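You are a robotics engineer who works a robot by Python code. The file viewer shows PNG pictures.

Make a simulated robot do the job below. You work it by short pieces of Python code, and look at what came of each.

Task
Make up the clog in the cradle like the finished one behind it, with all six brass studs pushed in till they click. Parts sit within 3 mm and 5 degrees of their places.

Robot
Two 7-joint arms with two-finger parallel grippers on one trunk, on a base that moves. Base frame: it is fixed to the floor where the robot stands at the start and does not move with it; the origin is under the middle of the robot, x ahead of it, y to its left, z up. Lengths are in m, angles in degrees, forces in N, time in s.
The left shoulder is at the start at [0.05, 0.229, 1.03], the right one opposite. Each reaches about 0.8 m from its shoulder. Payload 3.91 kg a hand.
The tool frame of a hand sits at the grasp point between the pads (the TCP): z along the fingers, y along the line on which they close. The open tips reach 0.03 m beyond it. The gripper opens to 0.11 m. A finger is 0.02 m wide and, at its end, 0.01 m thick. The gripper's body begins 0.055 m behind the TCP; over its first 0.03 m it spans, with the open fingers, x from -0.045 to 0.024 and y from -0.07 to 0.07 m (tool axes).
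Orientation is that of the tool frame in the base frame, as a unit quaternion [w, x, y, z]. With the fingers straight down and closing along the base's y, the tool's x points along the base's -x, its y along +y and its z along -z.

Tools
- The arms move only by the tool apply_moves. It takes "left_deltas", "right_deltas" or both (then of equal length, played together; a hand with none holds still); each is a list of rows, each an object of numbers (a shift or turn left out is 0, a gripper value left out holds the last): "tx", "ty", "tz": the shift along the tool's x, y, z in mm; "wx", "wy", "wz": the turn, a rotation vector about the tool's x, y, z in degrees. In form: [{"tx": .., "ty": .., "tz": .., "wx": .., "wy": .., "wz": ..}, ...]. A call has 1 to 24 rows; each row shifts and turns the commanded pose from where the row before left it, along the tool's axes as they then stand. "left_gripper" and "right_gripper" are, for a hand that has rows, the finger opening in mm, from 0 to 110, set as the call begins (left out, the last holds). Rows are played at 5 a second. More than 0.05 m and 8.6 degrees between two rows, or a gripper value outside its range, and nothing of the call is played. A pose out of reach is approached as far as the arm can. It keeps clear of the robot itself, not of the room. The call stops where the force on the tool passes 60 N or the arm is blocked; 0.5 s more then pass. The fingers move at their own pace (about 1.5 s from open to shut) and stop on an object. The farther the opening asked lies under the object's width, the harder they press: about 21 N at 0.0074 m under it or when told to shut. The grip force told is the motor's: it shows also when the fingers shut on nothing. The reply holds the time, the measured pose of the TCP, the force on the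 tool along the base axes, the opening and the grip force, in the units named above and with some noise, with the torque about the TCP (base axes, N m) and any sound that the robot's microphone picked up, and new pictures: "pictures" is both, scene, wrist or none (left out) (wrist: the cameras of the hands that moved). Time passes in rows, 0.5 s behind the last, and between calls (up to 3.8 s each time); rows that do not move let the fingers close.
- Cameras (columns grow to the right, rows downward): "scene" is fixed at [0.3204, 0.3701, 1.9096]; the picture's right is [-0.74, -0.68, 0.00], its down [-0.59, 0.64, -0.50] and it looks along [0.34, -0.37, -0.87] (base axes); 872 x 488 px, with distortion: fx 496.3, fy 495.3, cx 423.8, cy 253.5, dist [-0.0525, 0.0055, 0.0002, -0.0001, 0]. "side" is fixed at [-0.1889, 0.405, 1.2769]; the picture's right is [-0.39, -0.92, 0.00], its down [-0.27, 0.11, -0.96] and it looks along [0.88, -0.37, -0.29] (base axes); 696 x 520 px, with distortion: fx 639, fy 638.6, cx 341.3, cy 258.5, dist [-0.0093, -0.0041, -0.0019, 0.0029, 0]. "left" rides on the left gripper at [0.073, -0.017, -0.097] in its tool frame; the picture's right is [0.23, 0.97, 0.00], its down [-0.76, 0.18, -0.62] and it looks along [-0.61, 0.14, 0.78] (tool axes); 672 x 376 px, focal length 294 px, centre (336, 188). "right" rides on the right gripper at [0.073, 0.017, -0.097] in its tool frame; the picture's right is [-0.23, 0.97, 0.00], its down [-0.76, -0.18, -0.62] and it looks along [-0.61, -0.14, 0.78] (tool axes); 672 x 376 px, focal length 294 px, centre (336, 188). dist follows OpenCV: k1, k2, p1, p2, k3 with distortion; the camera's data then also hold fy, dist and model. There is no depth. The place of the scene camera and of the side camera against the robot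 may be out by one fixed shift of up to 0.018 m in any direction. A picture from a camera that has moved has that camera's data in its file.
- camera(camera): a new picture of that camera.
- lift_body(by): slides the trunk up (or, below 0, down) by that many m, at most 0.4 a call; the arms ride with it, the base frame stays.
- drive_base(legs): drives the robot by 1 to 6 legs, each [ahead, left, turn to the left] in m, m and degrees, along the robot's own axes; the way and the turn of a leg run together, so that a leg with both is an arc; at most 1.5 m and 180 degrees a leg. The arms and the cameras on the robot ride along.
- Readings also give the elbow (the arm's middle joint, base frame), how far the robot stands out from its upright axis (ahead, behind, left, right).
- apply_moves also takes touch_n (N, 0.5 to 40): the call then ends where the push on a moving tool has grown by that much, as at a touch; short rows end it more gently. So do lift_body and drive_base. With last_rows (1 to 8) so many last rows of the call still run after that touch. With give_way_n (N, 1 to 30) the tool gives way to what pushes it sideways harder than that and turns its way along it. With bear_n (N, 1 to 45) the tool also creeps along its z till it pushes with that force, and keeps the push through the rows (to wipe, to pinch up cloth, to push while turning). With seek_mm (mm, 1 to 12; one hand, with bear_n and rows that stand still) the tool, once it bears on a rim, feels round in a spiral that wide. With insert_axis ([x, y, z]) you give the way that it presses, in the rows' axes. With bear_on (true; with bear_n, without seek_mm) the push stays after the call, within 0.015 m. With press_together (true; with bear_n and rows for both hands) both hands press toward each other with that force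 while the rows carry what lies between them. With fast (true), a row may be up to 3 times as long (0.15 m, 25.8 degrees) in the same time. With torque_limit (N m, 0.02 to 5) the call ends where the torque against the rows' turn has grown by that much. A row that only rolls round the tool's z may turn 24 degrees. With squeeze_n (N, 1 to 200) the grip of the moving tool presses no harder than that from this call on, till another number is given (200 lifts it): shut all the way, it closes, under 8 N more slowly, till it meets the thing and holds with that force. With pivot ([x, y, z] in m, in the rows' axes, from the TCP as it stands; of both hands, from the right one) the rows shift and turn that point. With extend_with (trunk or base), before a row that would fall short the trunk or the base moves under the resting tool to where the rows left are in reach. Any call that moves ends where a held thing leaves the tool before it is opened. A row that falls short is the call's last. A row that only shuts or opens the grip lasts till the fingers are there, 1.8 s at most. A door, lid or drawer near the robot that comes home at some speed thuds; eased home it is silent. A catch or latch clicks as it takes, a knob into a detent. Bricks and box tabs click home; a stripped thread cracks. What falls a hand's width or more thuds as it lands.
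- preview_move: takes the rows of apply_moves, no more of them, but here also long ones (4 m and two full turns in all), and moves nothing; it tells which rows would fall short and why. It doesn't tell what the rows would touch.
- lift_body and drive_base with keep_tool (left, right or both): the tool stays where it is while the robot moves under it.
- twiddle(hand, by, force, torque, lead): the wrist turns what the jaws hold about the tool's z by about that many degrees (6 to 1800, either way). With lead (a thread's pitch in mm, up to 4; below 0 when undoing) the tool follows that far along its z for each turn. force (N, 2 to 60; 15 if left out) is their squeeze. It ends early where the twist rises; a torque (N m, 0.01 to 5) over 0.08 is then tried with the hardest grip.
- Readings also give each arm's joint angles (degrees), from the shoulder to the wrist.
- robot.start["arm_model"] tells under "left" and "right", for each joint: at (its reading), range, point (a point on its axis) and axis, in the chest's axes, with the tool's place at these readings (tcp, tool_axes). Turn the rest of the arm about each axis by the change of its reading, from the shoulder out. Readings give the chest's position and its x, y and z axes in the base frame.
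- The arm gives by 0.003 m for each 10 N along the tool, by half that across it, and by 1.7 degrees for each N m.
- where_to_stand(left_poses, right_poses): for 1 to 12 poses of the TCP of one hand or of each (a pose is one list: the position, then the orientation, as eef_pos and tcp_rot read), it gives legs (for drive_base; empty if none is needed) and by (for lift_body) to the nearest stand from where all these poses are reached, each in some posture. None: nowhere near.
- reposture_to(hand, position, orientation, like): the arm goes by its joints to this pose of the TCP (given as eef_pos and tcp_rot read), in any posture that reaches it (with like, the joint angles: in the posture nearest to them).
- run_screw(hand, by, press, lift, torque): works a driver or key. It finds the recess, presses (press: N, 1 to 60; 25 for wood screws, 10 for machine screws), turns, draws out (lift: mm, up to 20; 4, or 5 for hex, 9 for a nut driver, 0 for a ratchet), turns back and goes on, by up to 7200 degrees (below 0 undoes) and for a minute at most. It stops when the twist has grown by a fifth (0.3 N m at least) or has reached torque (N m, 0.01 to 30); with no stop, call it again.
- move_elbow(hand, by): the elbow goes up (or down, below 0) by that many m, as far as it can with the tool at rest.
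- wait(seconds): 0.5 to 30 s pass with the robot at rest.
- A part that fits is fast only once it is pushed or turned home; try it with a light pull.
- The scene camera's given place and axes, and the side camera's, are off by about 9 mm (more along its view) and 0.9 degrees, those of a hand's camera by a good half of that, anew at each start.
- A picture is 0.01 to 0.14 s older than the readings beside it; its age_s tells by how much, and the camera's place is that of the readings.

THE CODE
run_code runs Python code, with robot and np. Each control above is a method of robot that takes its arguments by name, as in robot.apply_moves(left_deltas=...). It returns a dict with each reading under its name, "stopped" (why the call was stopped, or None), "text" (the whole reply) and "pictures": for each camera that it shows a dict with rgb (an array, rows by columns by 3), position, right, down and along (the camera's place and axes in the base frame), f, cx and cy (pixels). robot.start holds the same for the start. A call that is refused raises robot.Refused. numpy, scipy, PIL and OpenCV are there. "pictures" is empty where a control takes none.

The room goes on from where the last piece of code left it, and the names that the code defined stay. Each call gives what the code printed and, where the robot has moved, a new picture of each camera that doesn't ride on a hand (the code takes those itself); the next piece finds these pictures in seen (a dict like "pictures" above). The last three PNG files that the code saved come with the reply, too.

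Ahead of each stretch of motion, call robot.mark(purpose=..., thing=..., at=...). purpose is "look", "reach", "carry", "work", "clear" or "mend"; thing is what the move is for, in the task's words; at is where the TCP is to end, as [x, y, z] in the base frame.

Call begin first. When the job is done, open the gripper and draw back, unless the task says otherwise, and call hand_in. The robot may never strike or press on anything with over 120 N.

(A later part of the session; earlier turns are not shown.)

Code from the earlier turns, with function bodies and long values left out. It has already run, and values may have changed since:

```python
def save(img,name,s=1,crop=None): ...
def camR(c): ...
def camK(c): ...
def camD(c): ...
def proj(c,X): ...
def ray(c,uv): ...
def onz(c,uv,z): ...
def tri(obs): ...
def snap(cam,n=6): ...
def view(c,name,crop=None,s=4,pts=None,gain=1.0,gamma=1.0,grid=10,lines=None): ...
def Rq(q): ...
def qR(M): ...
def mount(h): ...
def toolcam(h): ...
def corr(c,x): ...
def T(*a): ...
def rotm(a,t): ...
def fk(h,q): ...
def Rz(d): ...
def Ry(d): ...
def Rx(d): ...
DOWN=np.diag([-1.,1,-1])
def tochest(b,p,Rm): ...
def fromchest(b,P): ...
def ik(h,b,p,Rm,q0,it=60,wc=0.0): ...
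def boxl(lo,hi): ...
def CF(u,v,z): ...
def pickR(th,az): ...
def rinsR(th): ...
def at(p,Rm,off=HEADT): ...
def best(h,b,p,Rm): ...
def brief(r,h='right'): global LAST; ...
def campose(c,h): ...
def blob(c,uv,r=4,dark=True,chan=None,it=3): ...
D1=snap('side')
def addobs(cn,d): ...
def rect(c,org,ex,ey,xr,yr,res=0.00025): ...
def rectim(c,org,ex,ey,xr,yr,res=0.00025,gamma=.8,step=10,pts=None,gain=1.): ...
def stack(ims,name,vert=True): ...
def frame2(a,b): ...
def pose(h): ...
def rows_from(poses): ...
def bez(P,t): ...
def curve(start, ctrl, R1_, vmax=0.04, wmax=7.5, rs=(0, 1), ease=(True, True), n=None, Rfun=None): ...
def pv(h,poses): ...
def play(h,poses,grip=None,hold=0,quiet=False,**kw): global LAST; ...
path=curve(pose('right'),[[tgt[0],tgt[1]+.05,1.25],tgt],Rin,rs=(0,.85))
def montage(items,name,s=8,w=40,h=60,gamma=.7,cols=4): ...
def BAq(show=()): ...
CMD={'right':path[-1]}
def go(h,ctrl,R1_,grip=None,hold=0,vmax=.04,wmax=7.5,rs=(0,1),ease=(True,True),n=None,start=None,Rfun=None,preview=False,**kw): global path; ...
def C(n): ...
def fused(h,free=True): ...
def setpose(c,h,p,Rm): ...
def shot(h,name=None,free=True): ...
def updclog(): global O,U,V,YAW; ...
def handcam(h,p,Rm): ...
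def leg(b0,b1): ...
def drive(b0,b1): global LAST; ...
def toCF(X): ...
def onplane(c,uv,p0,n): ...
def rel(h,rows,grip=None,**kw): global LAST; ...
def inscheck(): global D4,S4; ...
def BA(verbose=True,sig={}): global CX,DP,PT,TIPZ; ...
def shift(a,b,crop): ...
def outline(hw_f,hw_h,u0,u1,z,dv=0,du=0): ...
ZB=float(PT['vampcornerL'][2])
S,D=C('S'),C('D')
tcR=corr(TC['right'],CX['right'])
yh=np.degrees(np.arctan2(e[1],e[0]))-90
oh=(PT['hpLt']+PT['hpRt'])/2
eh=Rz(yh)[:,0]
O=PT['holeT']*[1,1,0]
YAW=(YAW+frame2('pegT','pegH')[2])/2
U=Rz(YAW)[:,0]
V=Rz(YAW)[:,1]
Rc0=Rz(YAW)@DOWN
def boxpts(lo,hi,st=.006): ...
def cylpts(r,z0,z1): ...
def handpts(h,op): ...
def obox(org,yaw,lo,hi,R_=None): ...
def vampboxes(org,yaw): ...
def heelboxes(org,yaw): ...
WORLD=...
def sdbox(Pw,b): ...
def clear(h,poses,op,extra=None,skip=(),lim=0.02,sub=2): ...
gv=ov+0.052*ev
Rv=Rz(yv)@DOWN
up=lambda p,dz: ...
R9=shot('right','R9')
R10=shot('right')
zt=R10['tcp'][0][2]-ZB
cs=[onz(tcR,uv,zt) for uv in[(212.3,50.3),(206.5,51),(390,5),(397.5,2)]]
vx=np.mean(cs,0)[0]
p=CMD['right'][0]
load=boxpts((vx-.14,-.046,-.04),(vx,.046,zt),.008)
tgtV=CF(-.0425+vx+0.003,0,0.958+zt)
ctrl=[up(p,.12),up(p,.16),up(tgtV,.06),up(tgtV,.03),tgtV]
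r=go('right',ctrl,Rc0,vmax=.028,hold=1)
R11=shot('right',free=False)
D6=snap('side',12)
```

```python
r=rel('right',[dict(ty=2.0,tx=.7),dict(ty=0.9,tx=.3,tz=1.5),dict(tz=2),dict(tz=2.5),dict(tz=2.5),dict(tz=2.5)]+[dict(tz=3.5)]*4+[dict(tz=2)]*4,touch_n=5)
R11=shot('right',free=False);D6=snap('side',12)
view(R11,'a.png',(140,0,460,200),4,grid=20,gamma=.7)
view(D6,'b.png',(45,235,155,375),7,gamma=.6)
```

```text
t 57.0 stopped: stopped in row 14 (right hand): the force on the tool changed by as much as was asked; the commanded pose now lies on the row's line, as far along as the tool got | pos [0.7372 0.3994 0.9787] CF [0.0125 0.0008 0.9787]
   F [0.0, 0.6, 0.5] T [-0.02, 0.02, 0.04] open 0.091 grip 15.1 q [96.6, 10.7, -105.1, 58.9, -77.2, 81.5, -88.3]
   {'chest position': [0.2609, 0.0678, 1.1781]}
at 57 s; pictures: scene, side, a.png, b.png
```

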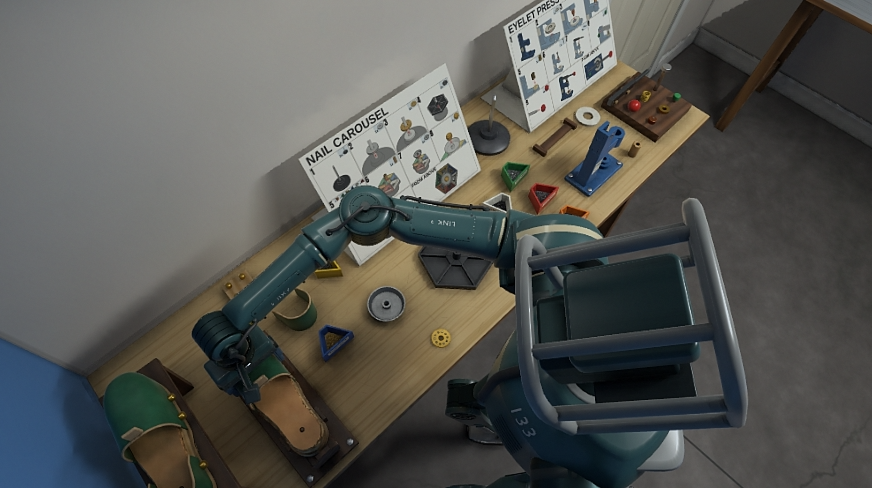

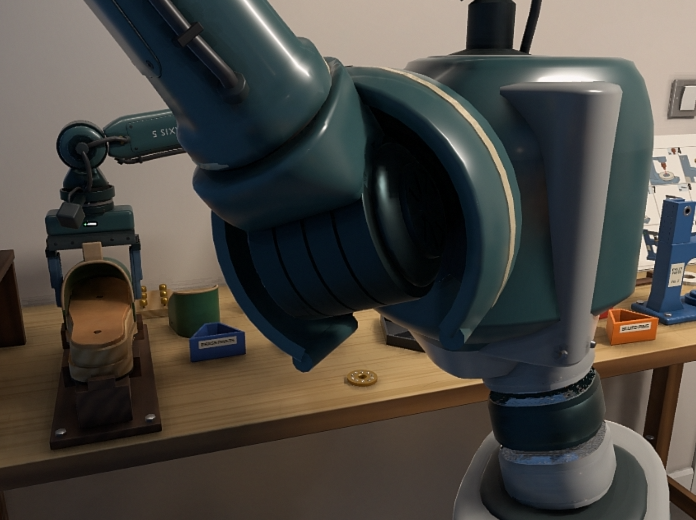

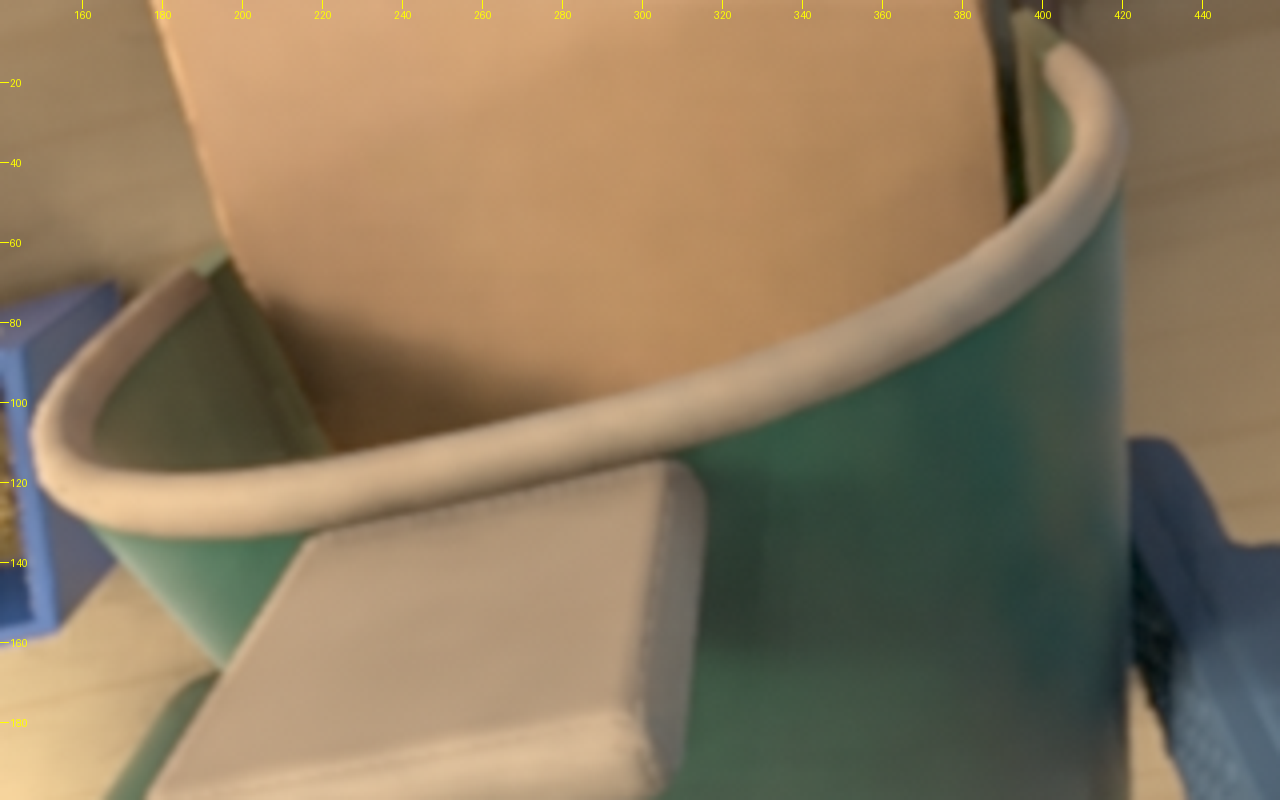

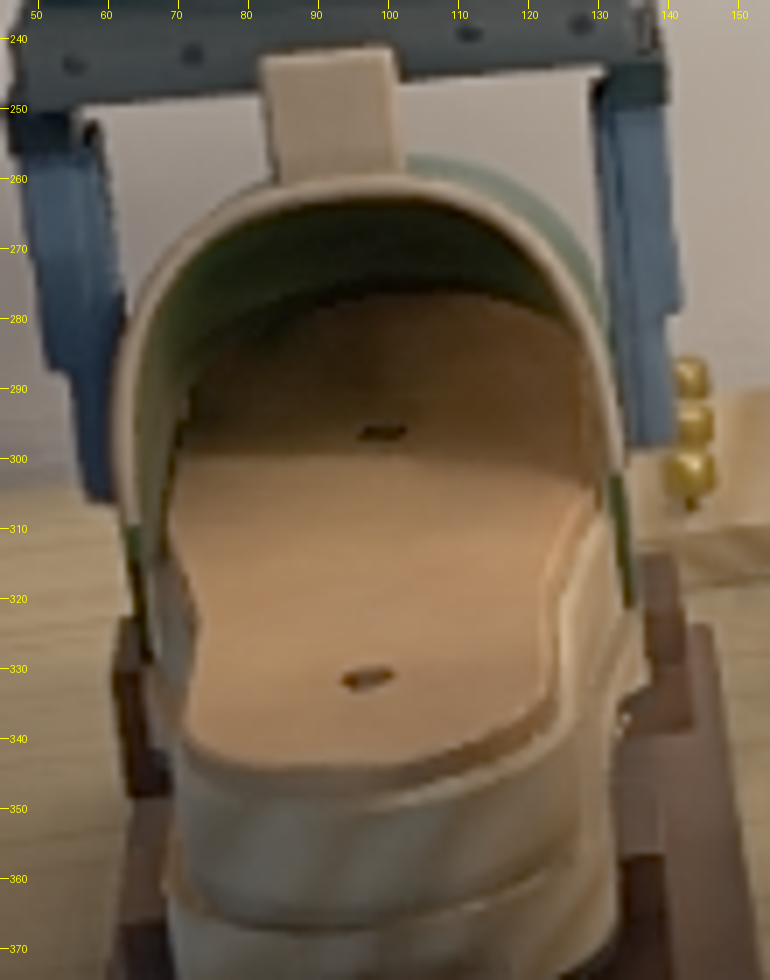

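```python
robot.mark(purpose='work',thing='vamp (green toe piece)',at=CF(.010,0.0005,0.9787).tolist())
r=rel('right',[dict(tx=1.0,tz=-0.2)]+[dict(tx=0.8)]*7,touch_n=3)
R12=shot('right',free=False);D7=snap('side',12);S7=snap('scene',12)
print('heel',shift(D1,D7,(66,352,86,382)),shift(D1,D7,(116,352,131,378)))
print('holeH',toCF(tri([(S,blob(S7,(301.7,429),r=4)),(D,blob(D7,(97,331.2),r=5))])[0]),'holeT',toCF(onplane(D,blob(D7,(99,296.3),r=5),CF(0,0,0),U)))
view(D7,'b.png',(45,235,155,375),7,gamma=.6)
stack([rectim(dict(tcR,rgb=x['rgb']),[0,0,0.9787-0.956],[-1,0,0],[0,1,0],(-.08,-.03),(-.055,.055),res=.00012,step=5,gamma=.6) for x in(R11,R12)],'c.png',False)
```

```text
t 58.9 stopped: stopped in row 7 (right hand): the force on the tool changed by as much as was asked; the commanded pose now lies on the row's line, as far along as the tool got | pos [0.7341 0.3998 0.9789] CF [0.0093 0.001  0.9789]
   F [0.4, -0.1, 0.3] T [-0.05, -0.02, -0.01] open 0.091 grip 14.6 q [96.7, 10.7, -105.1, 59.5, -77.3, 81.4, -87.7]
   {'chest position': [0.261, 0.0678, 1.1781]}
heel (array([0.09, 0.27]), 0.98) (array([0.06, 0.29]), 0.99)
holeH [-0.1321  0.0007  0.9563] holeT [-0.      0.0004  0.9567]
at 59 s; pictures: scene, side, b.png, c.png
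```

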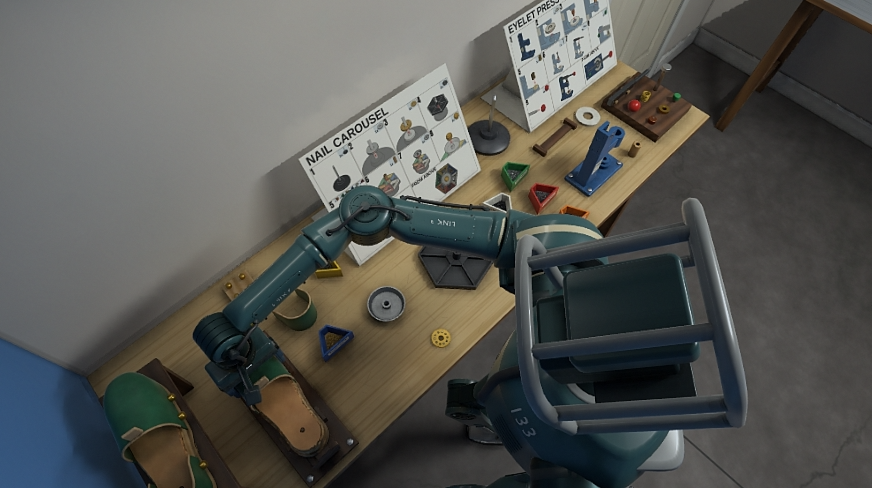

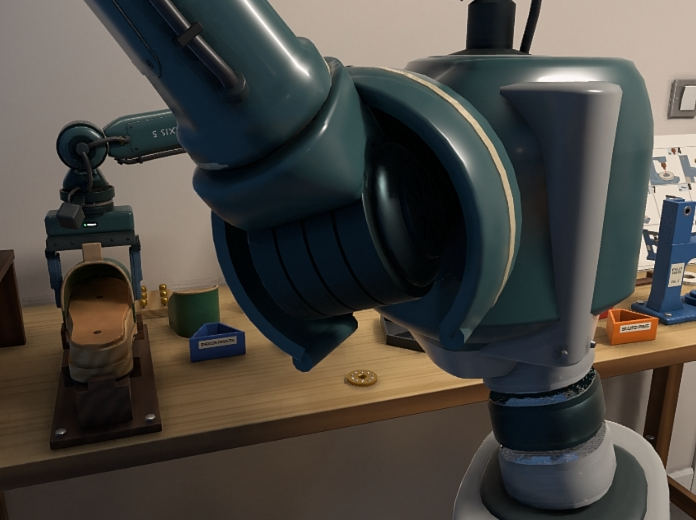

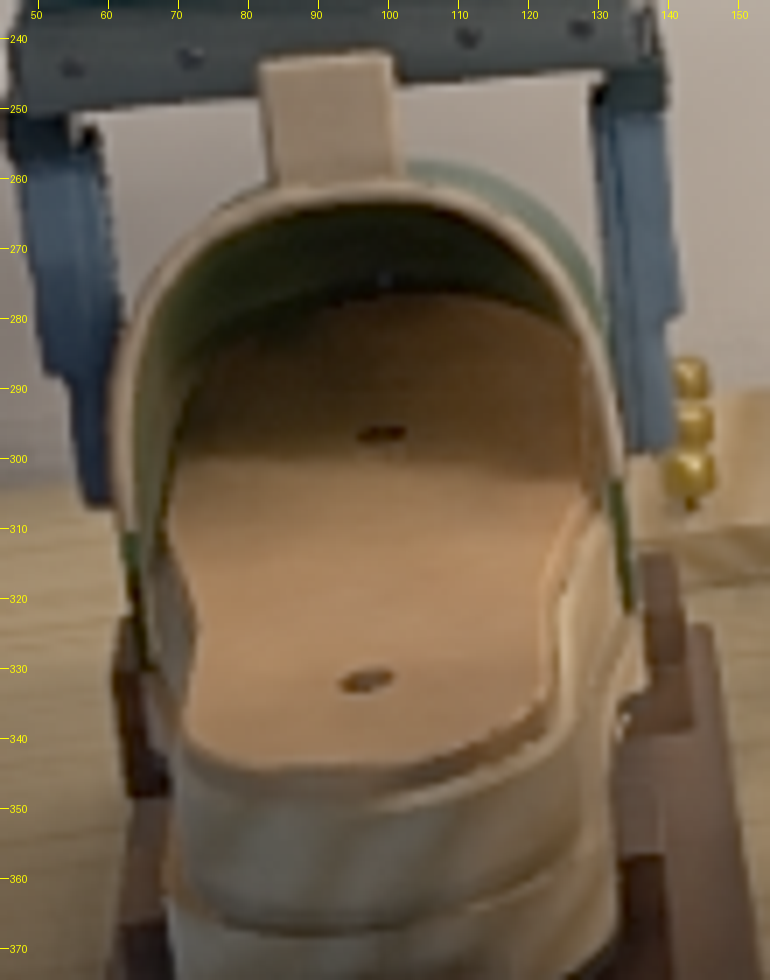

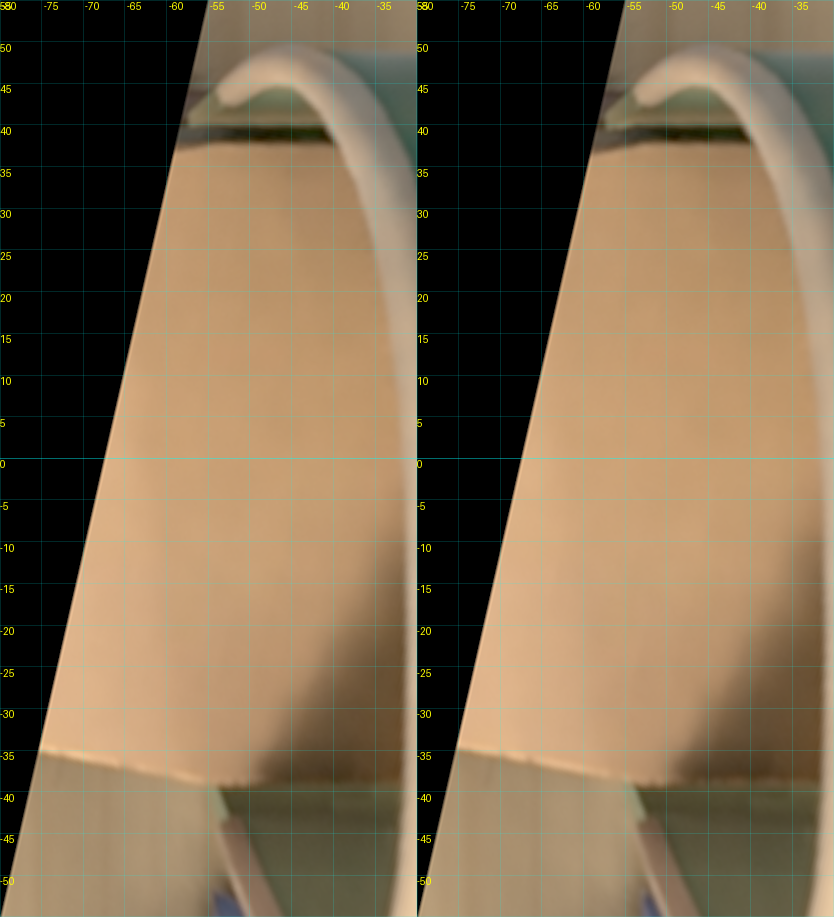

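```python
O=O-0.0012*U+0.0005*V
WORLD['vamp']=vampboxes(CF(-.0425,0,.9285),YAW)
CMD['right']=fused('right',False);p=CMD['right'][0]
gh=np.array([oh[0],oh[1],0])-0.034*eh;gh[2]=ZB+0.018+TIPZ;Rh=Rz(yh)@DOWN
lift=curve(CMD['right'],[up(p,.02)],CMD['right'][1],n=3,ease=(True,False))
ctrl=[up(p,.14),up(p,.15),up(gh,.26),up(gh,.13),up(gh,.09),gh]
pth=curve(lift[-1],ctrl,Rh,vmax=.033,rs=(.3,.9),ease=(False,True))
pth=[lift[0]]*2+lift+pth[1:]
pv('right',pth);clear('right',pth[:-6],110);clear('right',pth[-7:],90)
```

```text
19 rows; every row is in reach
clearance mm (row): {'fing-sole': (np.float64(11.9), 0.0), 'fing-vamp': (np.float64(8.4), 0.0), 'body-vamp': (np.float64(11.3), 0.0)}
clearance mm (row): {'fing-heel': (np.float64(8.7), 3.5), 'fing-bench': (np.float64(17.0), 6.0)}
at 59 s; pictures: scene, side
```

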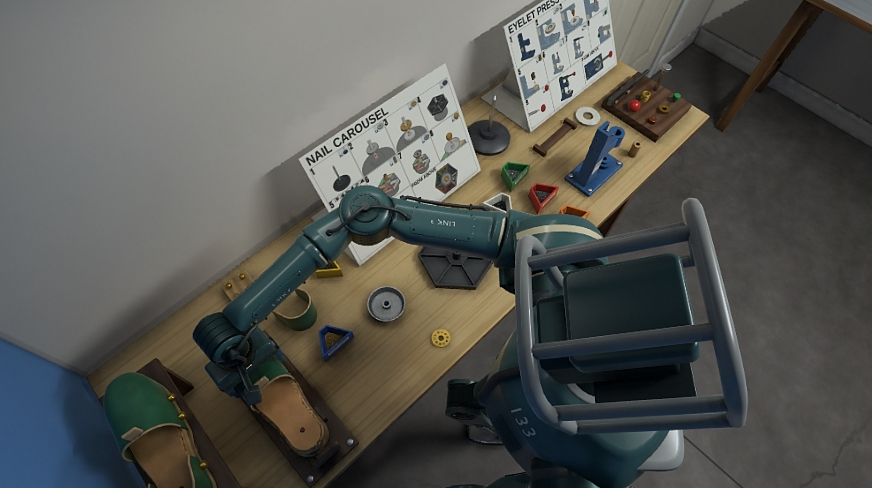

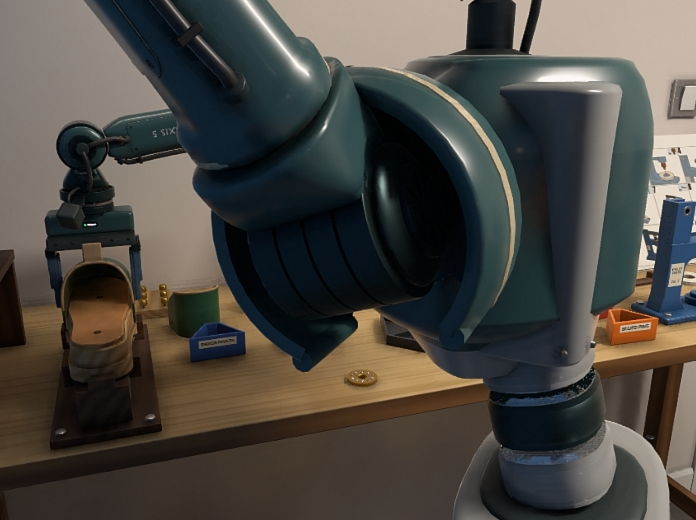

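```python
Rcur=CMD['right'][1]
robot.mark(purpose='clear',thing='vamp (green toe piece)',at=up(p,.08).tolist())
a=[CMD['right']]*2+curve(CMD['right'],[up(p,.08)],Rcur,vmax=.028)
r=play('right',a,grip=110);CMD['right']=a[-1]
p1=CMD['right'][0]
ctrl=[up(gh,.19),up(gh,.13),up(gh,.09),gh]
go('right',ctrl,Rh,vmax=.03,rs=(0,.8),preview=True);clear('right',path,90)
```

```text
t 61.0 stopped: None | pos [0.7364 0.4012 1.0597] err mm [2.3 1.4 0.8] rot err [0.03 0.04 0.08]
   F [0.1, 0.6, 0.4] T [-0.01, -0.01, 0.03] open 0.11 grip 0.0 q [103.4, 10.1, -101.5, 57.0, -74.1, 89.6, -89.2] elbow [0.6999, 0.1017, 1.2433]
   {"right joints allow a turn about the tool's z of": [270.0, -80.0], 'chest position': [0.2609, 0.0679, 1.1781]}
13 rows; every row is in reach
clearance mm (row): {'fing-vamp': (np.float64(18.0), 2.5), 'fing-heel': (np.float64(8.9), 10.0), 'fing-bench': (np.float64(17.0), 13.0)}
at 61 s; pictures: scene, side
```

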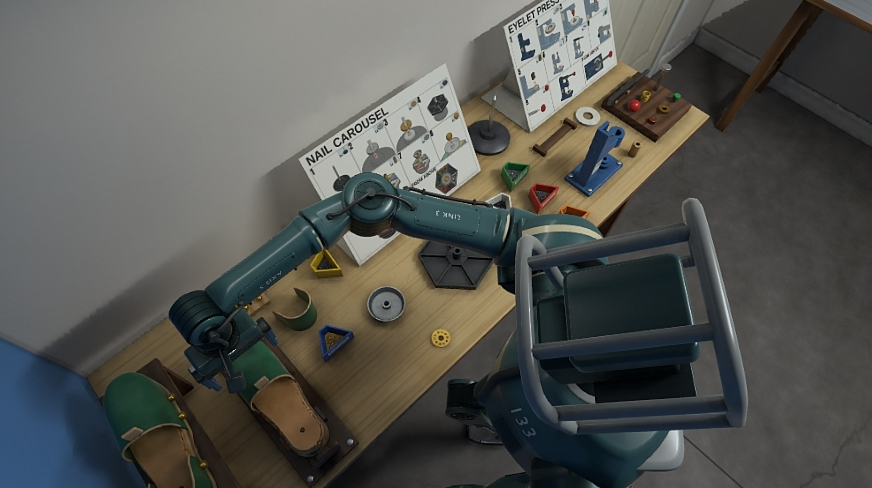

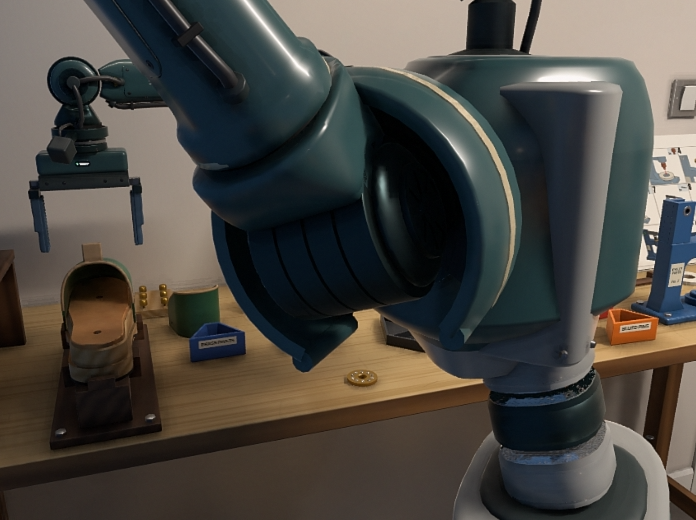

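```python
R13=shot('right','R13',free=False)
robot.mark(purpose='reach',thing='heel piece',at=gh.tolist())
r=go('right',ctrl,Rh,grip=90,vmax=.03,rs=(0,.8))
print('reading',np.array(r['right_eef_pos'])-gh)
R14=shot('right','R14',free=False)
view(R13,'a.png',None,2,grid=20,gamma=.8,pts=proj(C('R13'),[PT[k] for k in('s1r','s1l','s2r','s2l','s3r','s3l','boltC','mstudT','mstudM')]))
view(R14,'b.png',None,2,grid=20,gamma=.8,pts=proj(C('R14'),[PT['hpRt'],PT['hpLt'],PT['boltC']]))
```

```text
t 64.0 stopped: None | pos [0.8285 0.2513 0.8968] err mm [ 1.1 -0.8  1.2] rot err [-0.15 -0.05  0.06]
   F [-0.4, -0.8, -0.1] T [-0.01, 0.01, -0.02] open 0.09 grip 0.1 q [91.0, 36.8, -109.0, 76.2, -84.6, 72.6, -108.8] elbow [0.7606, -0.0298, 1.1756]
   {"right joints allow a turn about the tool's z of": [280.0, -60.0], 'chest position': [0.2609, 0.0678, 1.1779]}
reading [ 0.0012 -0.0015  0.0004]
at 64 s; pictures: scene, side, a.png, b.png
```

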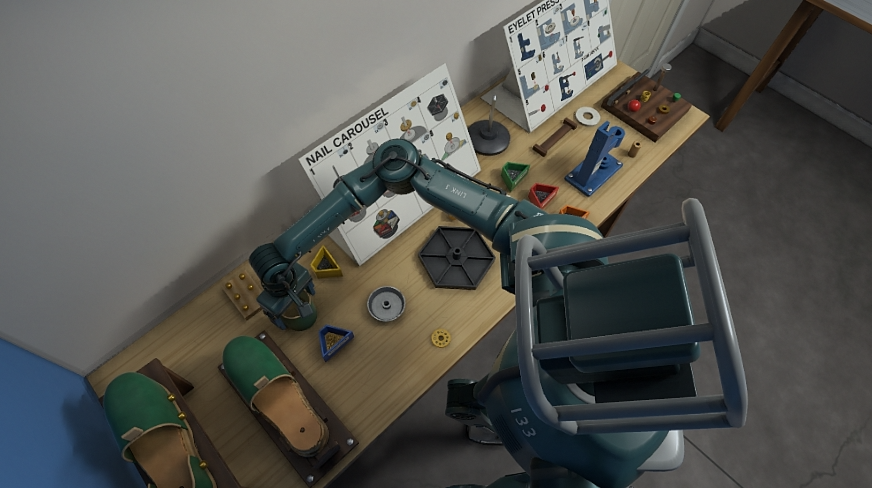

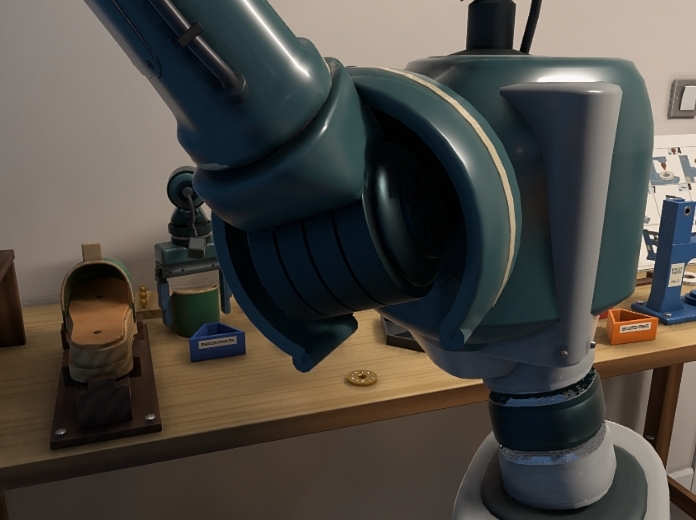

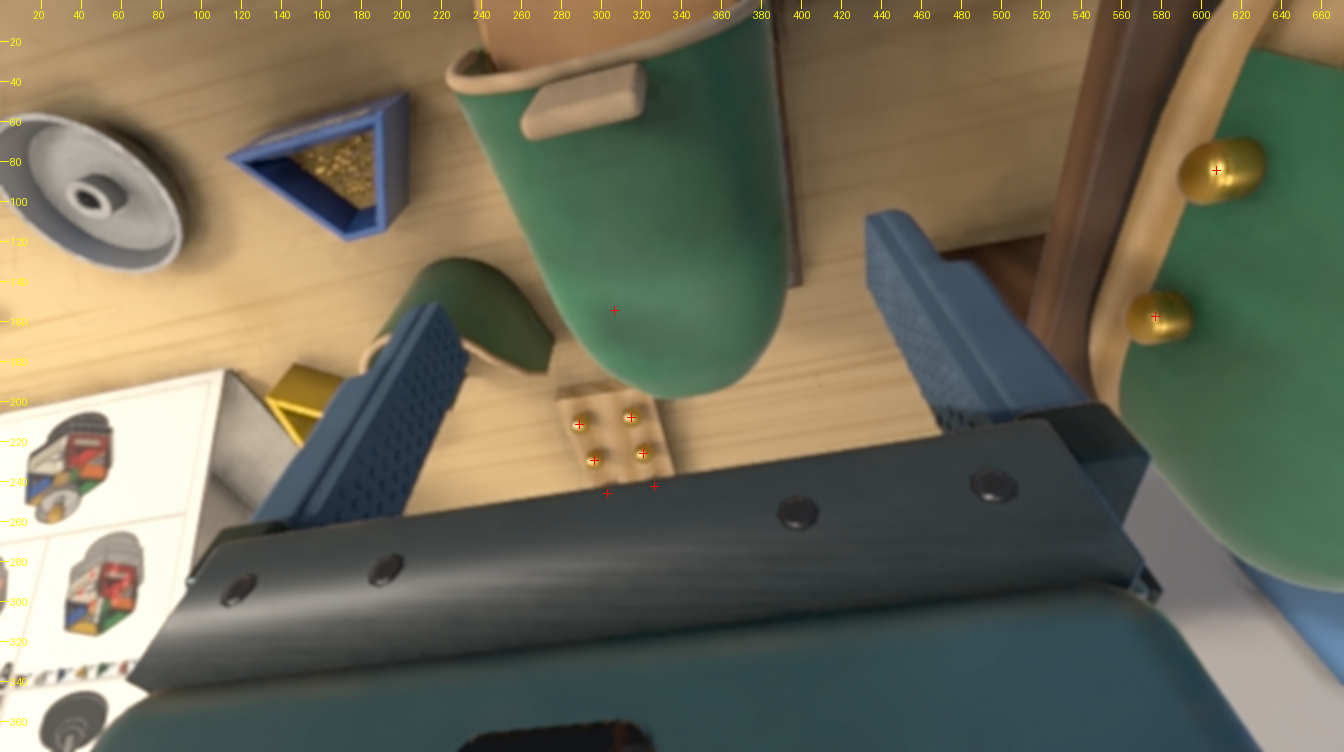

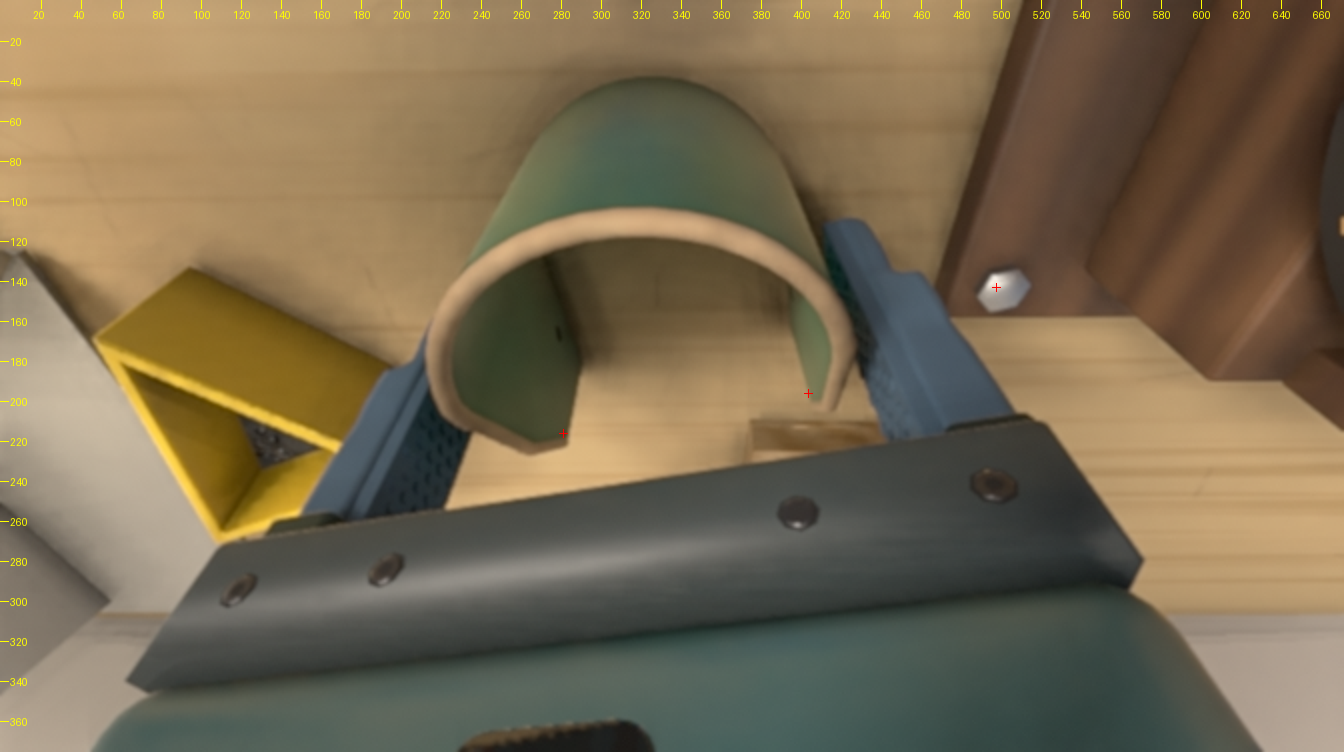

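```python
zt=R14['tcp'][0][2]-ZB;print(zt)
stack([rectim(dict(tcR,rgb=R14['rgb']),[0,0,zt],[-1,0,0],[0,1,0],(-.06,.05),(-.05,.05),res=.00012,step=5,gamma=.7)],'a.png',False)
view(R13,'b.png',(545,55,650,185),8,gamma=.7)
view(R13,'c.png',(270,185,345,245),12,gamma=.9)
```

```text
0.050213548757768955
at 64 s; pictures: a.png, b.png, c.png
```

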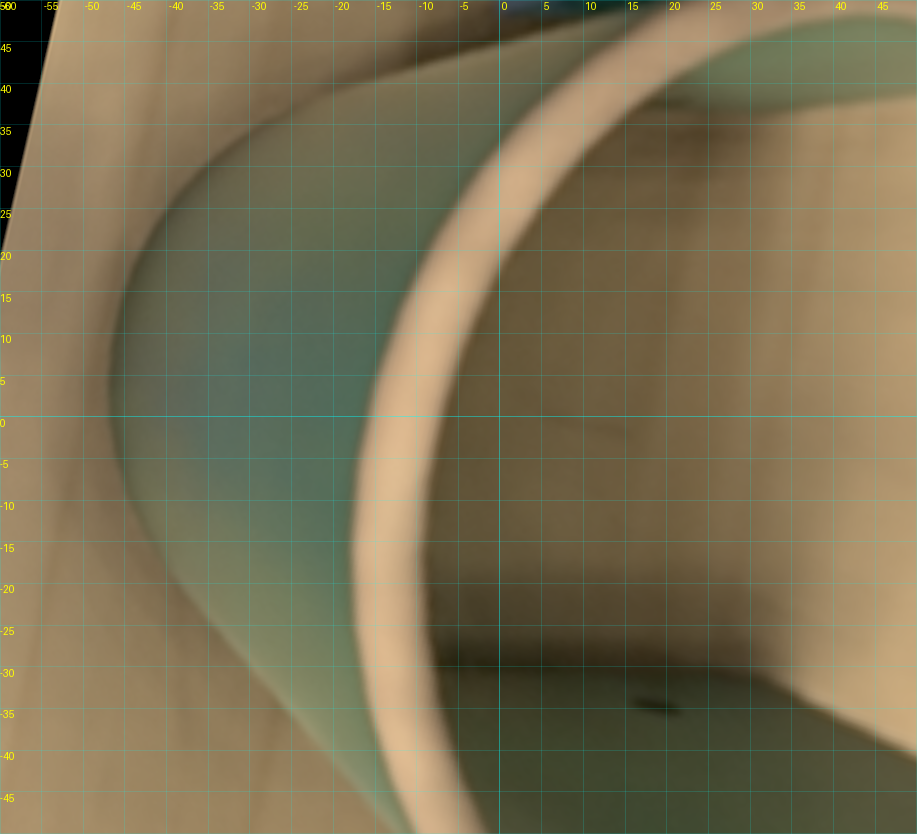

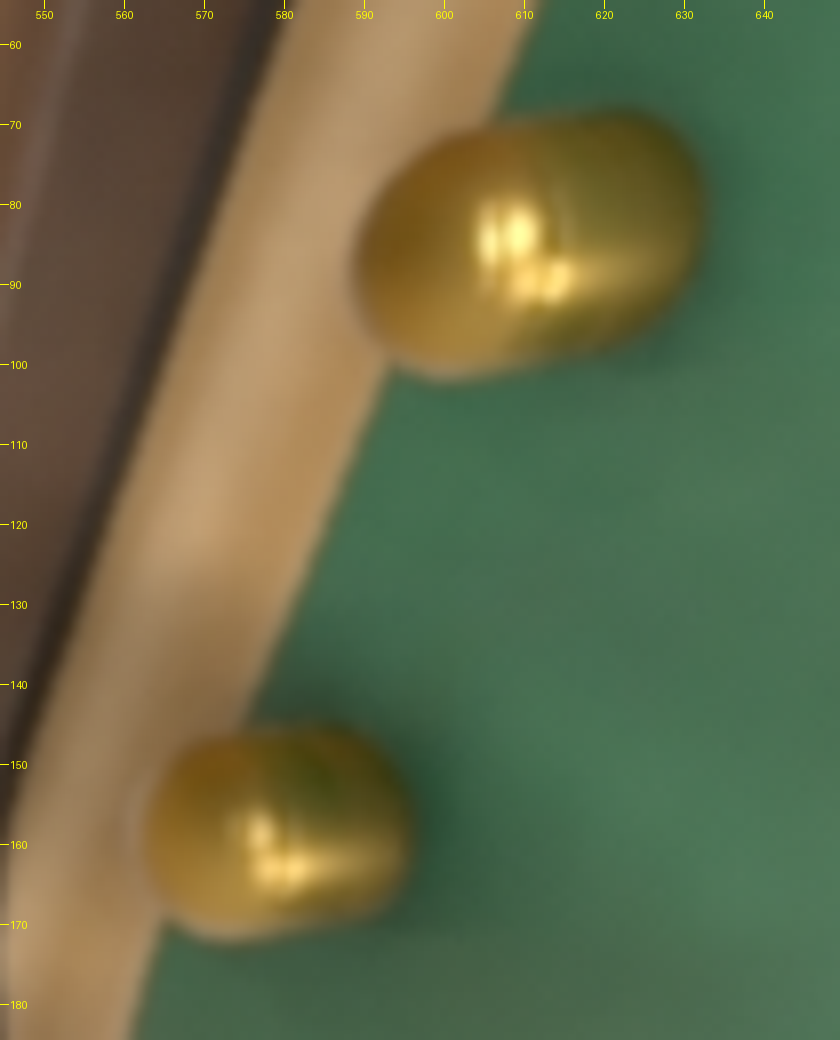

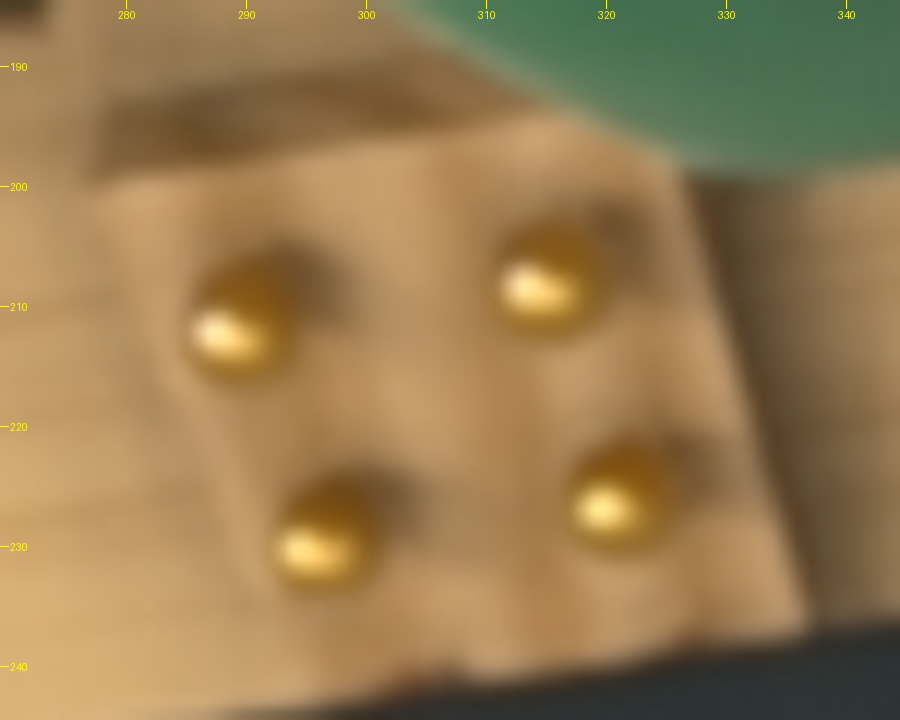

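```python
p=CMD['right'][0]+Rh@np.array([0,.003,0])
r=go('right',[p],Rh,grip=0,n=1,hold=6,squeeze_n=16)
R15=shot('right',free=False);zt=R15['tcp'][0][2]-ZB;print(zt)
stack([rectim(dict(tcR,rgb=R15['rgb']),[0,0,zt],[-1,0,0],[0,1,0],(-.06,.05),(-.05,.05),res=.00012,step=5,gamma=.7)],'a.png',False)
print('hole',onplane(tcR,blob(R15,(276,166),r=6),[0,-.0335,0],np.array([0,1.,0])))
view(R15,'b.png',(190,20,450,240),4,grid=20,gamma=.7)
```

```text
t 65.4 stopped: None | pos [0.8277 0.2554 0.8965] err mm [0.8 0.4 0.9] rot err [0.07 0.38 0.01]
   F [0.0, 0.4, 0.8] T [0.0, 0.02, 0.06] open 0.0731 grip 14.6 q [90.8, 36.3, -108.6, 75.6, -84.3, 72.5, -108.9] elbow [0.7567, -0.0238, 1.1742]
   {"right joints allow a turn about the tool's z of": [280.0, -60.0], 'chest position': [0.261, 0.0678, 1.1779]}
0.05002229565402927
hole [-0.0133 -0.0335  0.0415]
at 65 s; pictures: scene, side, a.png, b.png
```

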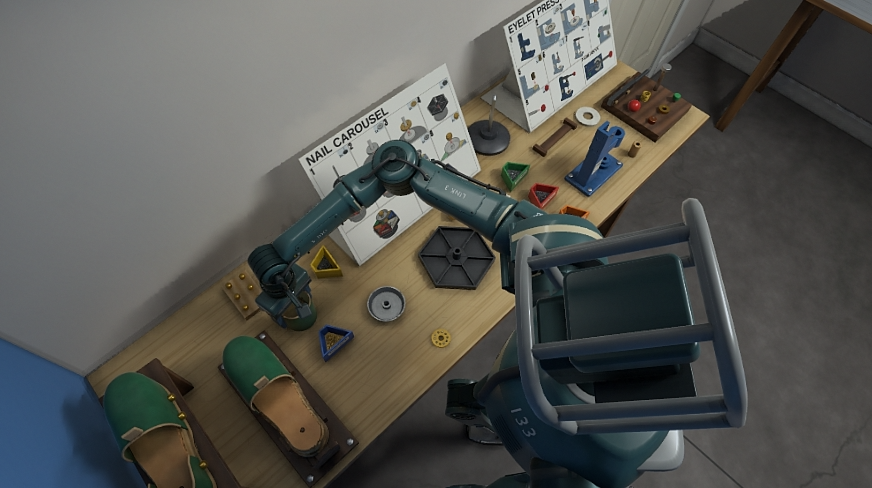

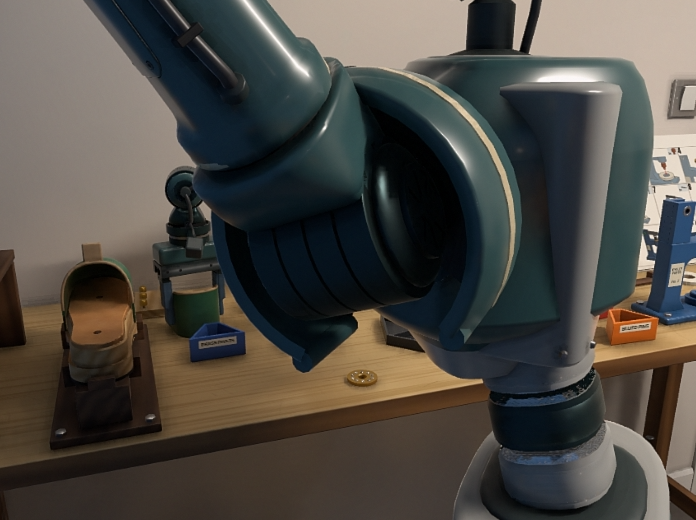

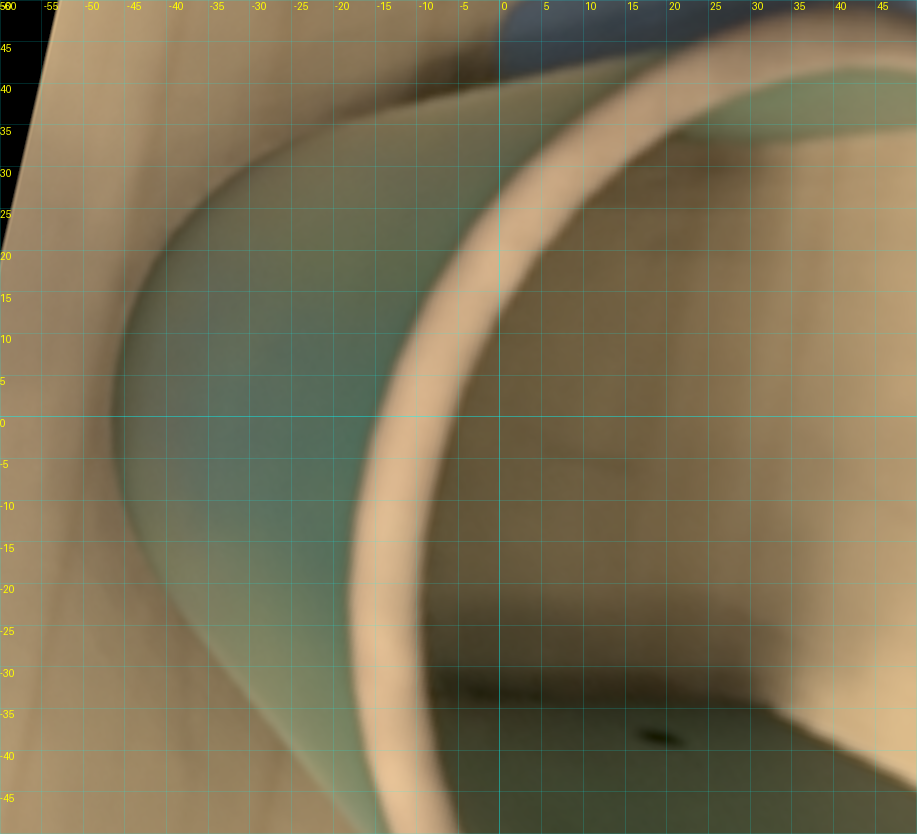

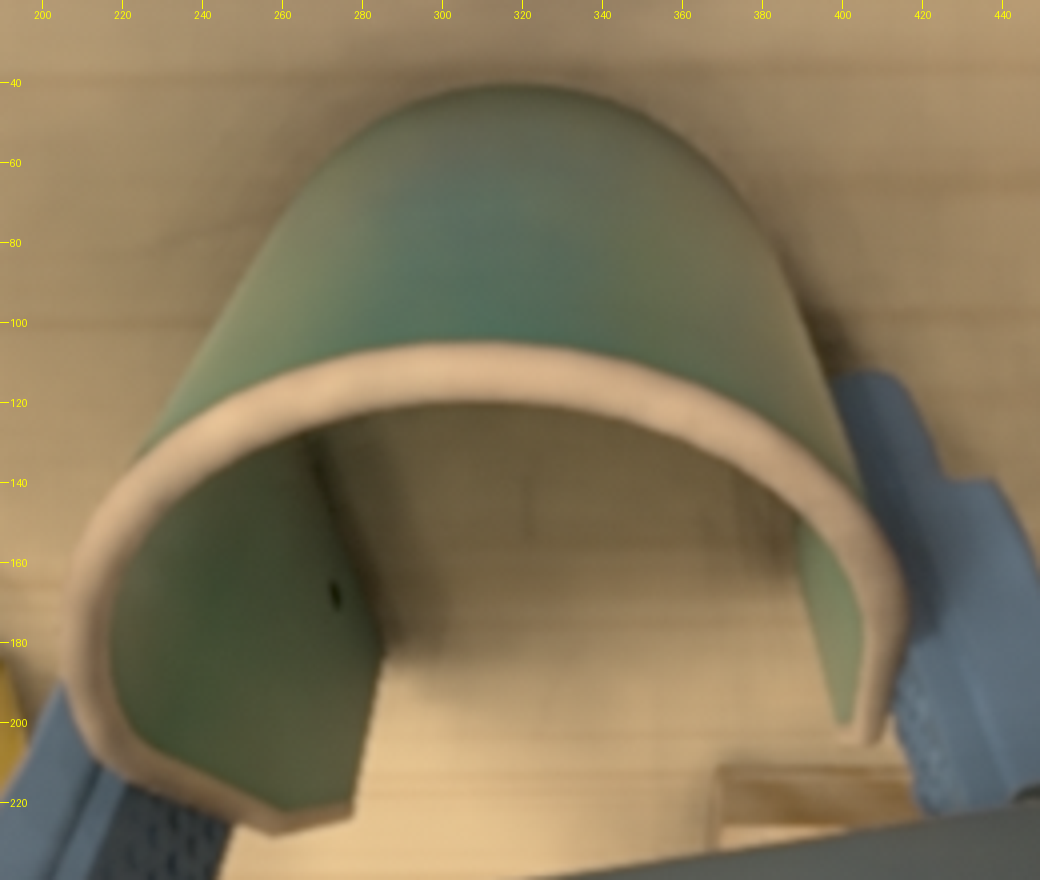

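```python
del WORLD['heel']
CMD['right']=(R15['tcp'][0],CMD['right'][1]);p=CMD['right'][0]
tgtH=CF(-.1273-.003,0.0012,0.958+zt)
ctrl=[up(p,.12),CF(-.02,-.17,1.04),CF(-.15,-.15,1.05),up(tgtH,.04),up(tgtH,.02),tgtH]
go('right',ctrl,Rc0,vmax=.03,preview=True)
loadH=boxpts((-.033,-.037,-.022),(.047,.037,zt),.008)
clear('right',path,73,extra=loadH)
robot.mark(purpose='carry',thing='heel piece',at=CF(-.1273,0,0.9285+zt).tolist())
r=go('right',ctrl,Rc0,vmax=.03,hold=1)
print('reading',toCF(r['right_eef_pos']),'cam',toCF(pose('right')[0]))
R16=shot('right',free=False);D8=snap('side',12)
view(R16,'a.png',None,2,grid=20,gamma=.7)
view(D8,'b.png',(45,255,155,385),7,gamma=.6)
stack([rectim(dict(tcR,rgb=R16['rgb']),[0,0,z],[-1,0,0],[0,1,0],(-.06,.045),(-.05,.05),res=.00015,step=5,gamma=.6) for z in(zt,zt+.003)],'c.png',False)
```

```text
16 rows; every row is in reach
clearance mm (row): {'fing-bench': (np.float64(17.6), 0.0), 'load-bench': (np.float64(0.0), 0.0), 'load-bins': (np.float64(18.1), 2.5), 'load-sole': (np.float64(2.0), 16.0), 'fing-sole': (np.float64(19.7), 16.0)}
t 69.2 stopped: None | pos [0.593  0.4108 1.0087] err mm [-0.6  0.8  0.7] rot err [0.2  0.5  0.26]
   F [0.5, 0.4, -0.2] T [0.02, -0.01, 0.01] open 0.0731 grip 14.5 q [101.0, 5.0, -101.7, 76.9, -76.3, 82.0, -65.1] elbow [0.6848, 0.1244, 1.2337]
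   {"right joints allow a turn about the tool's z of": [260.0, -100.0], 'chest position': [0.2627, 0.0661, 1.1789]}
reading [-0.1311  0.0012  1.0086] cam [-0.1309  0.0019  1.0087]
at 69 s; pictures: scene, side, a.png, b.png, c.png
```

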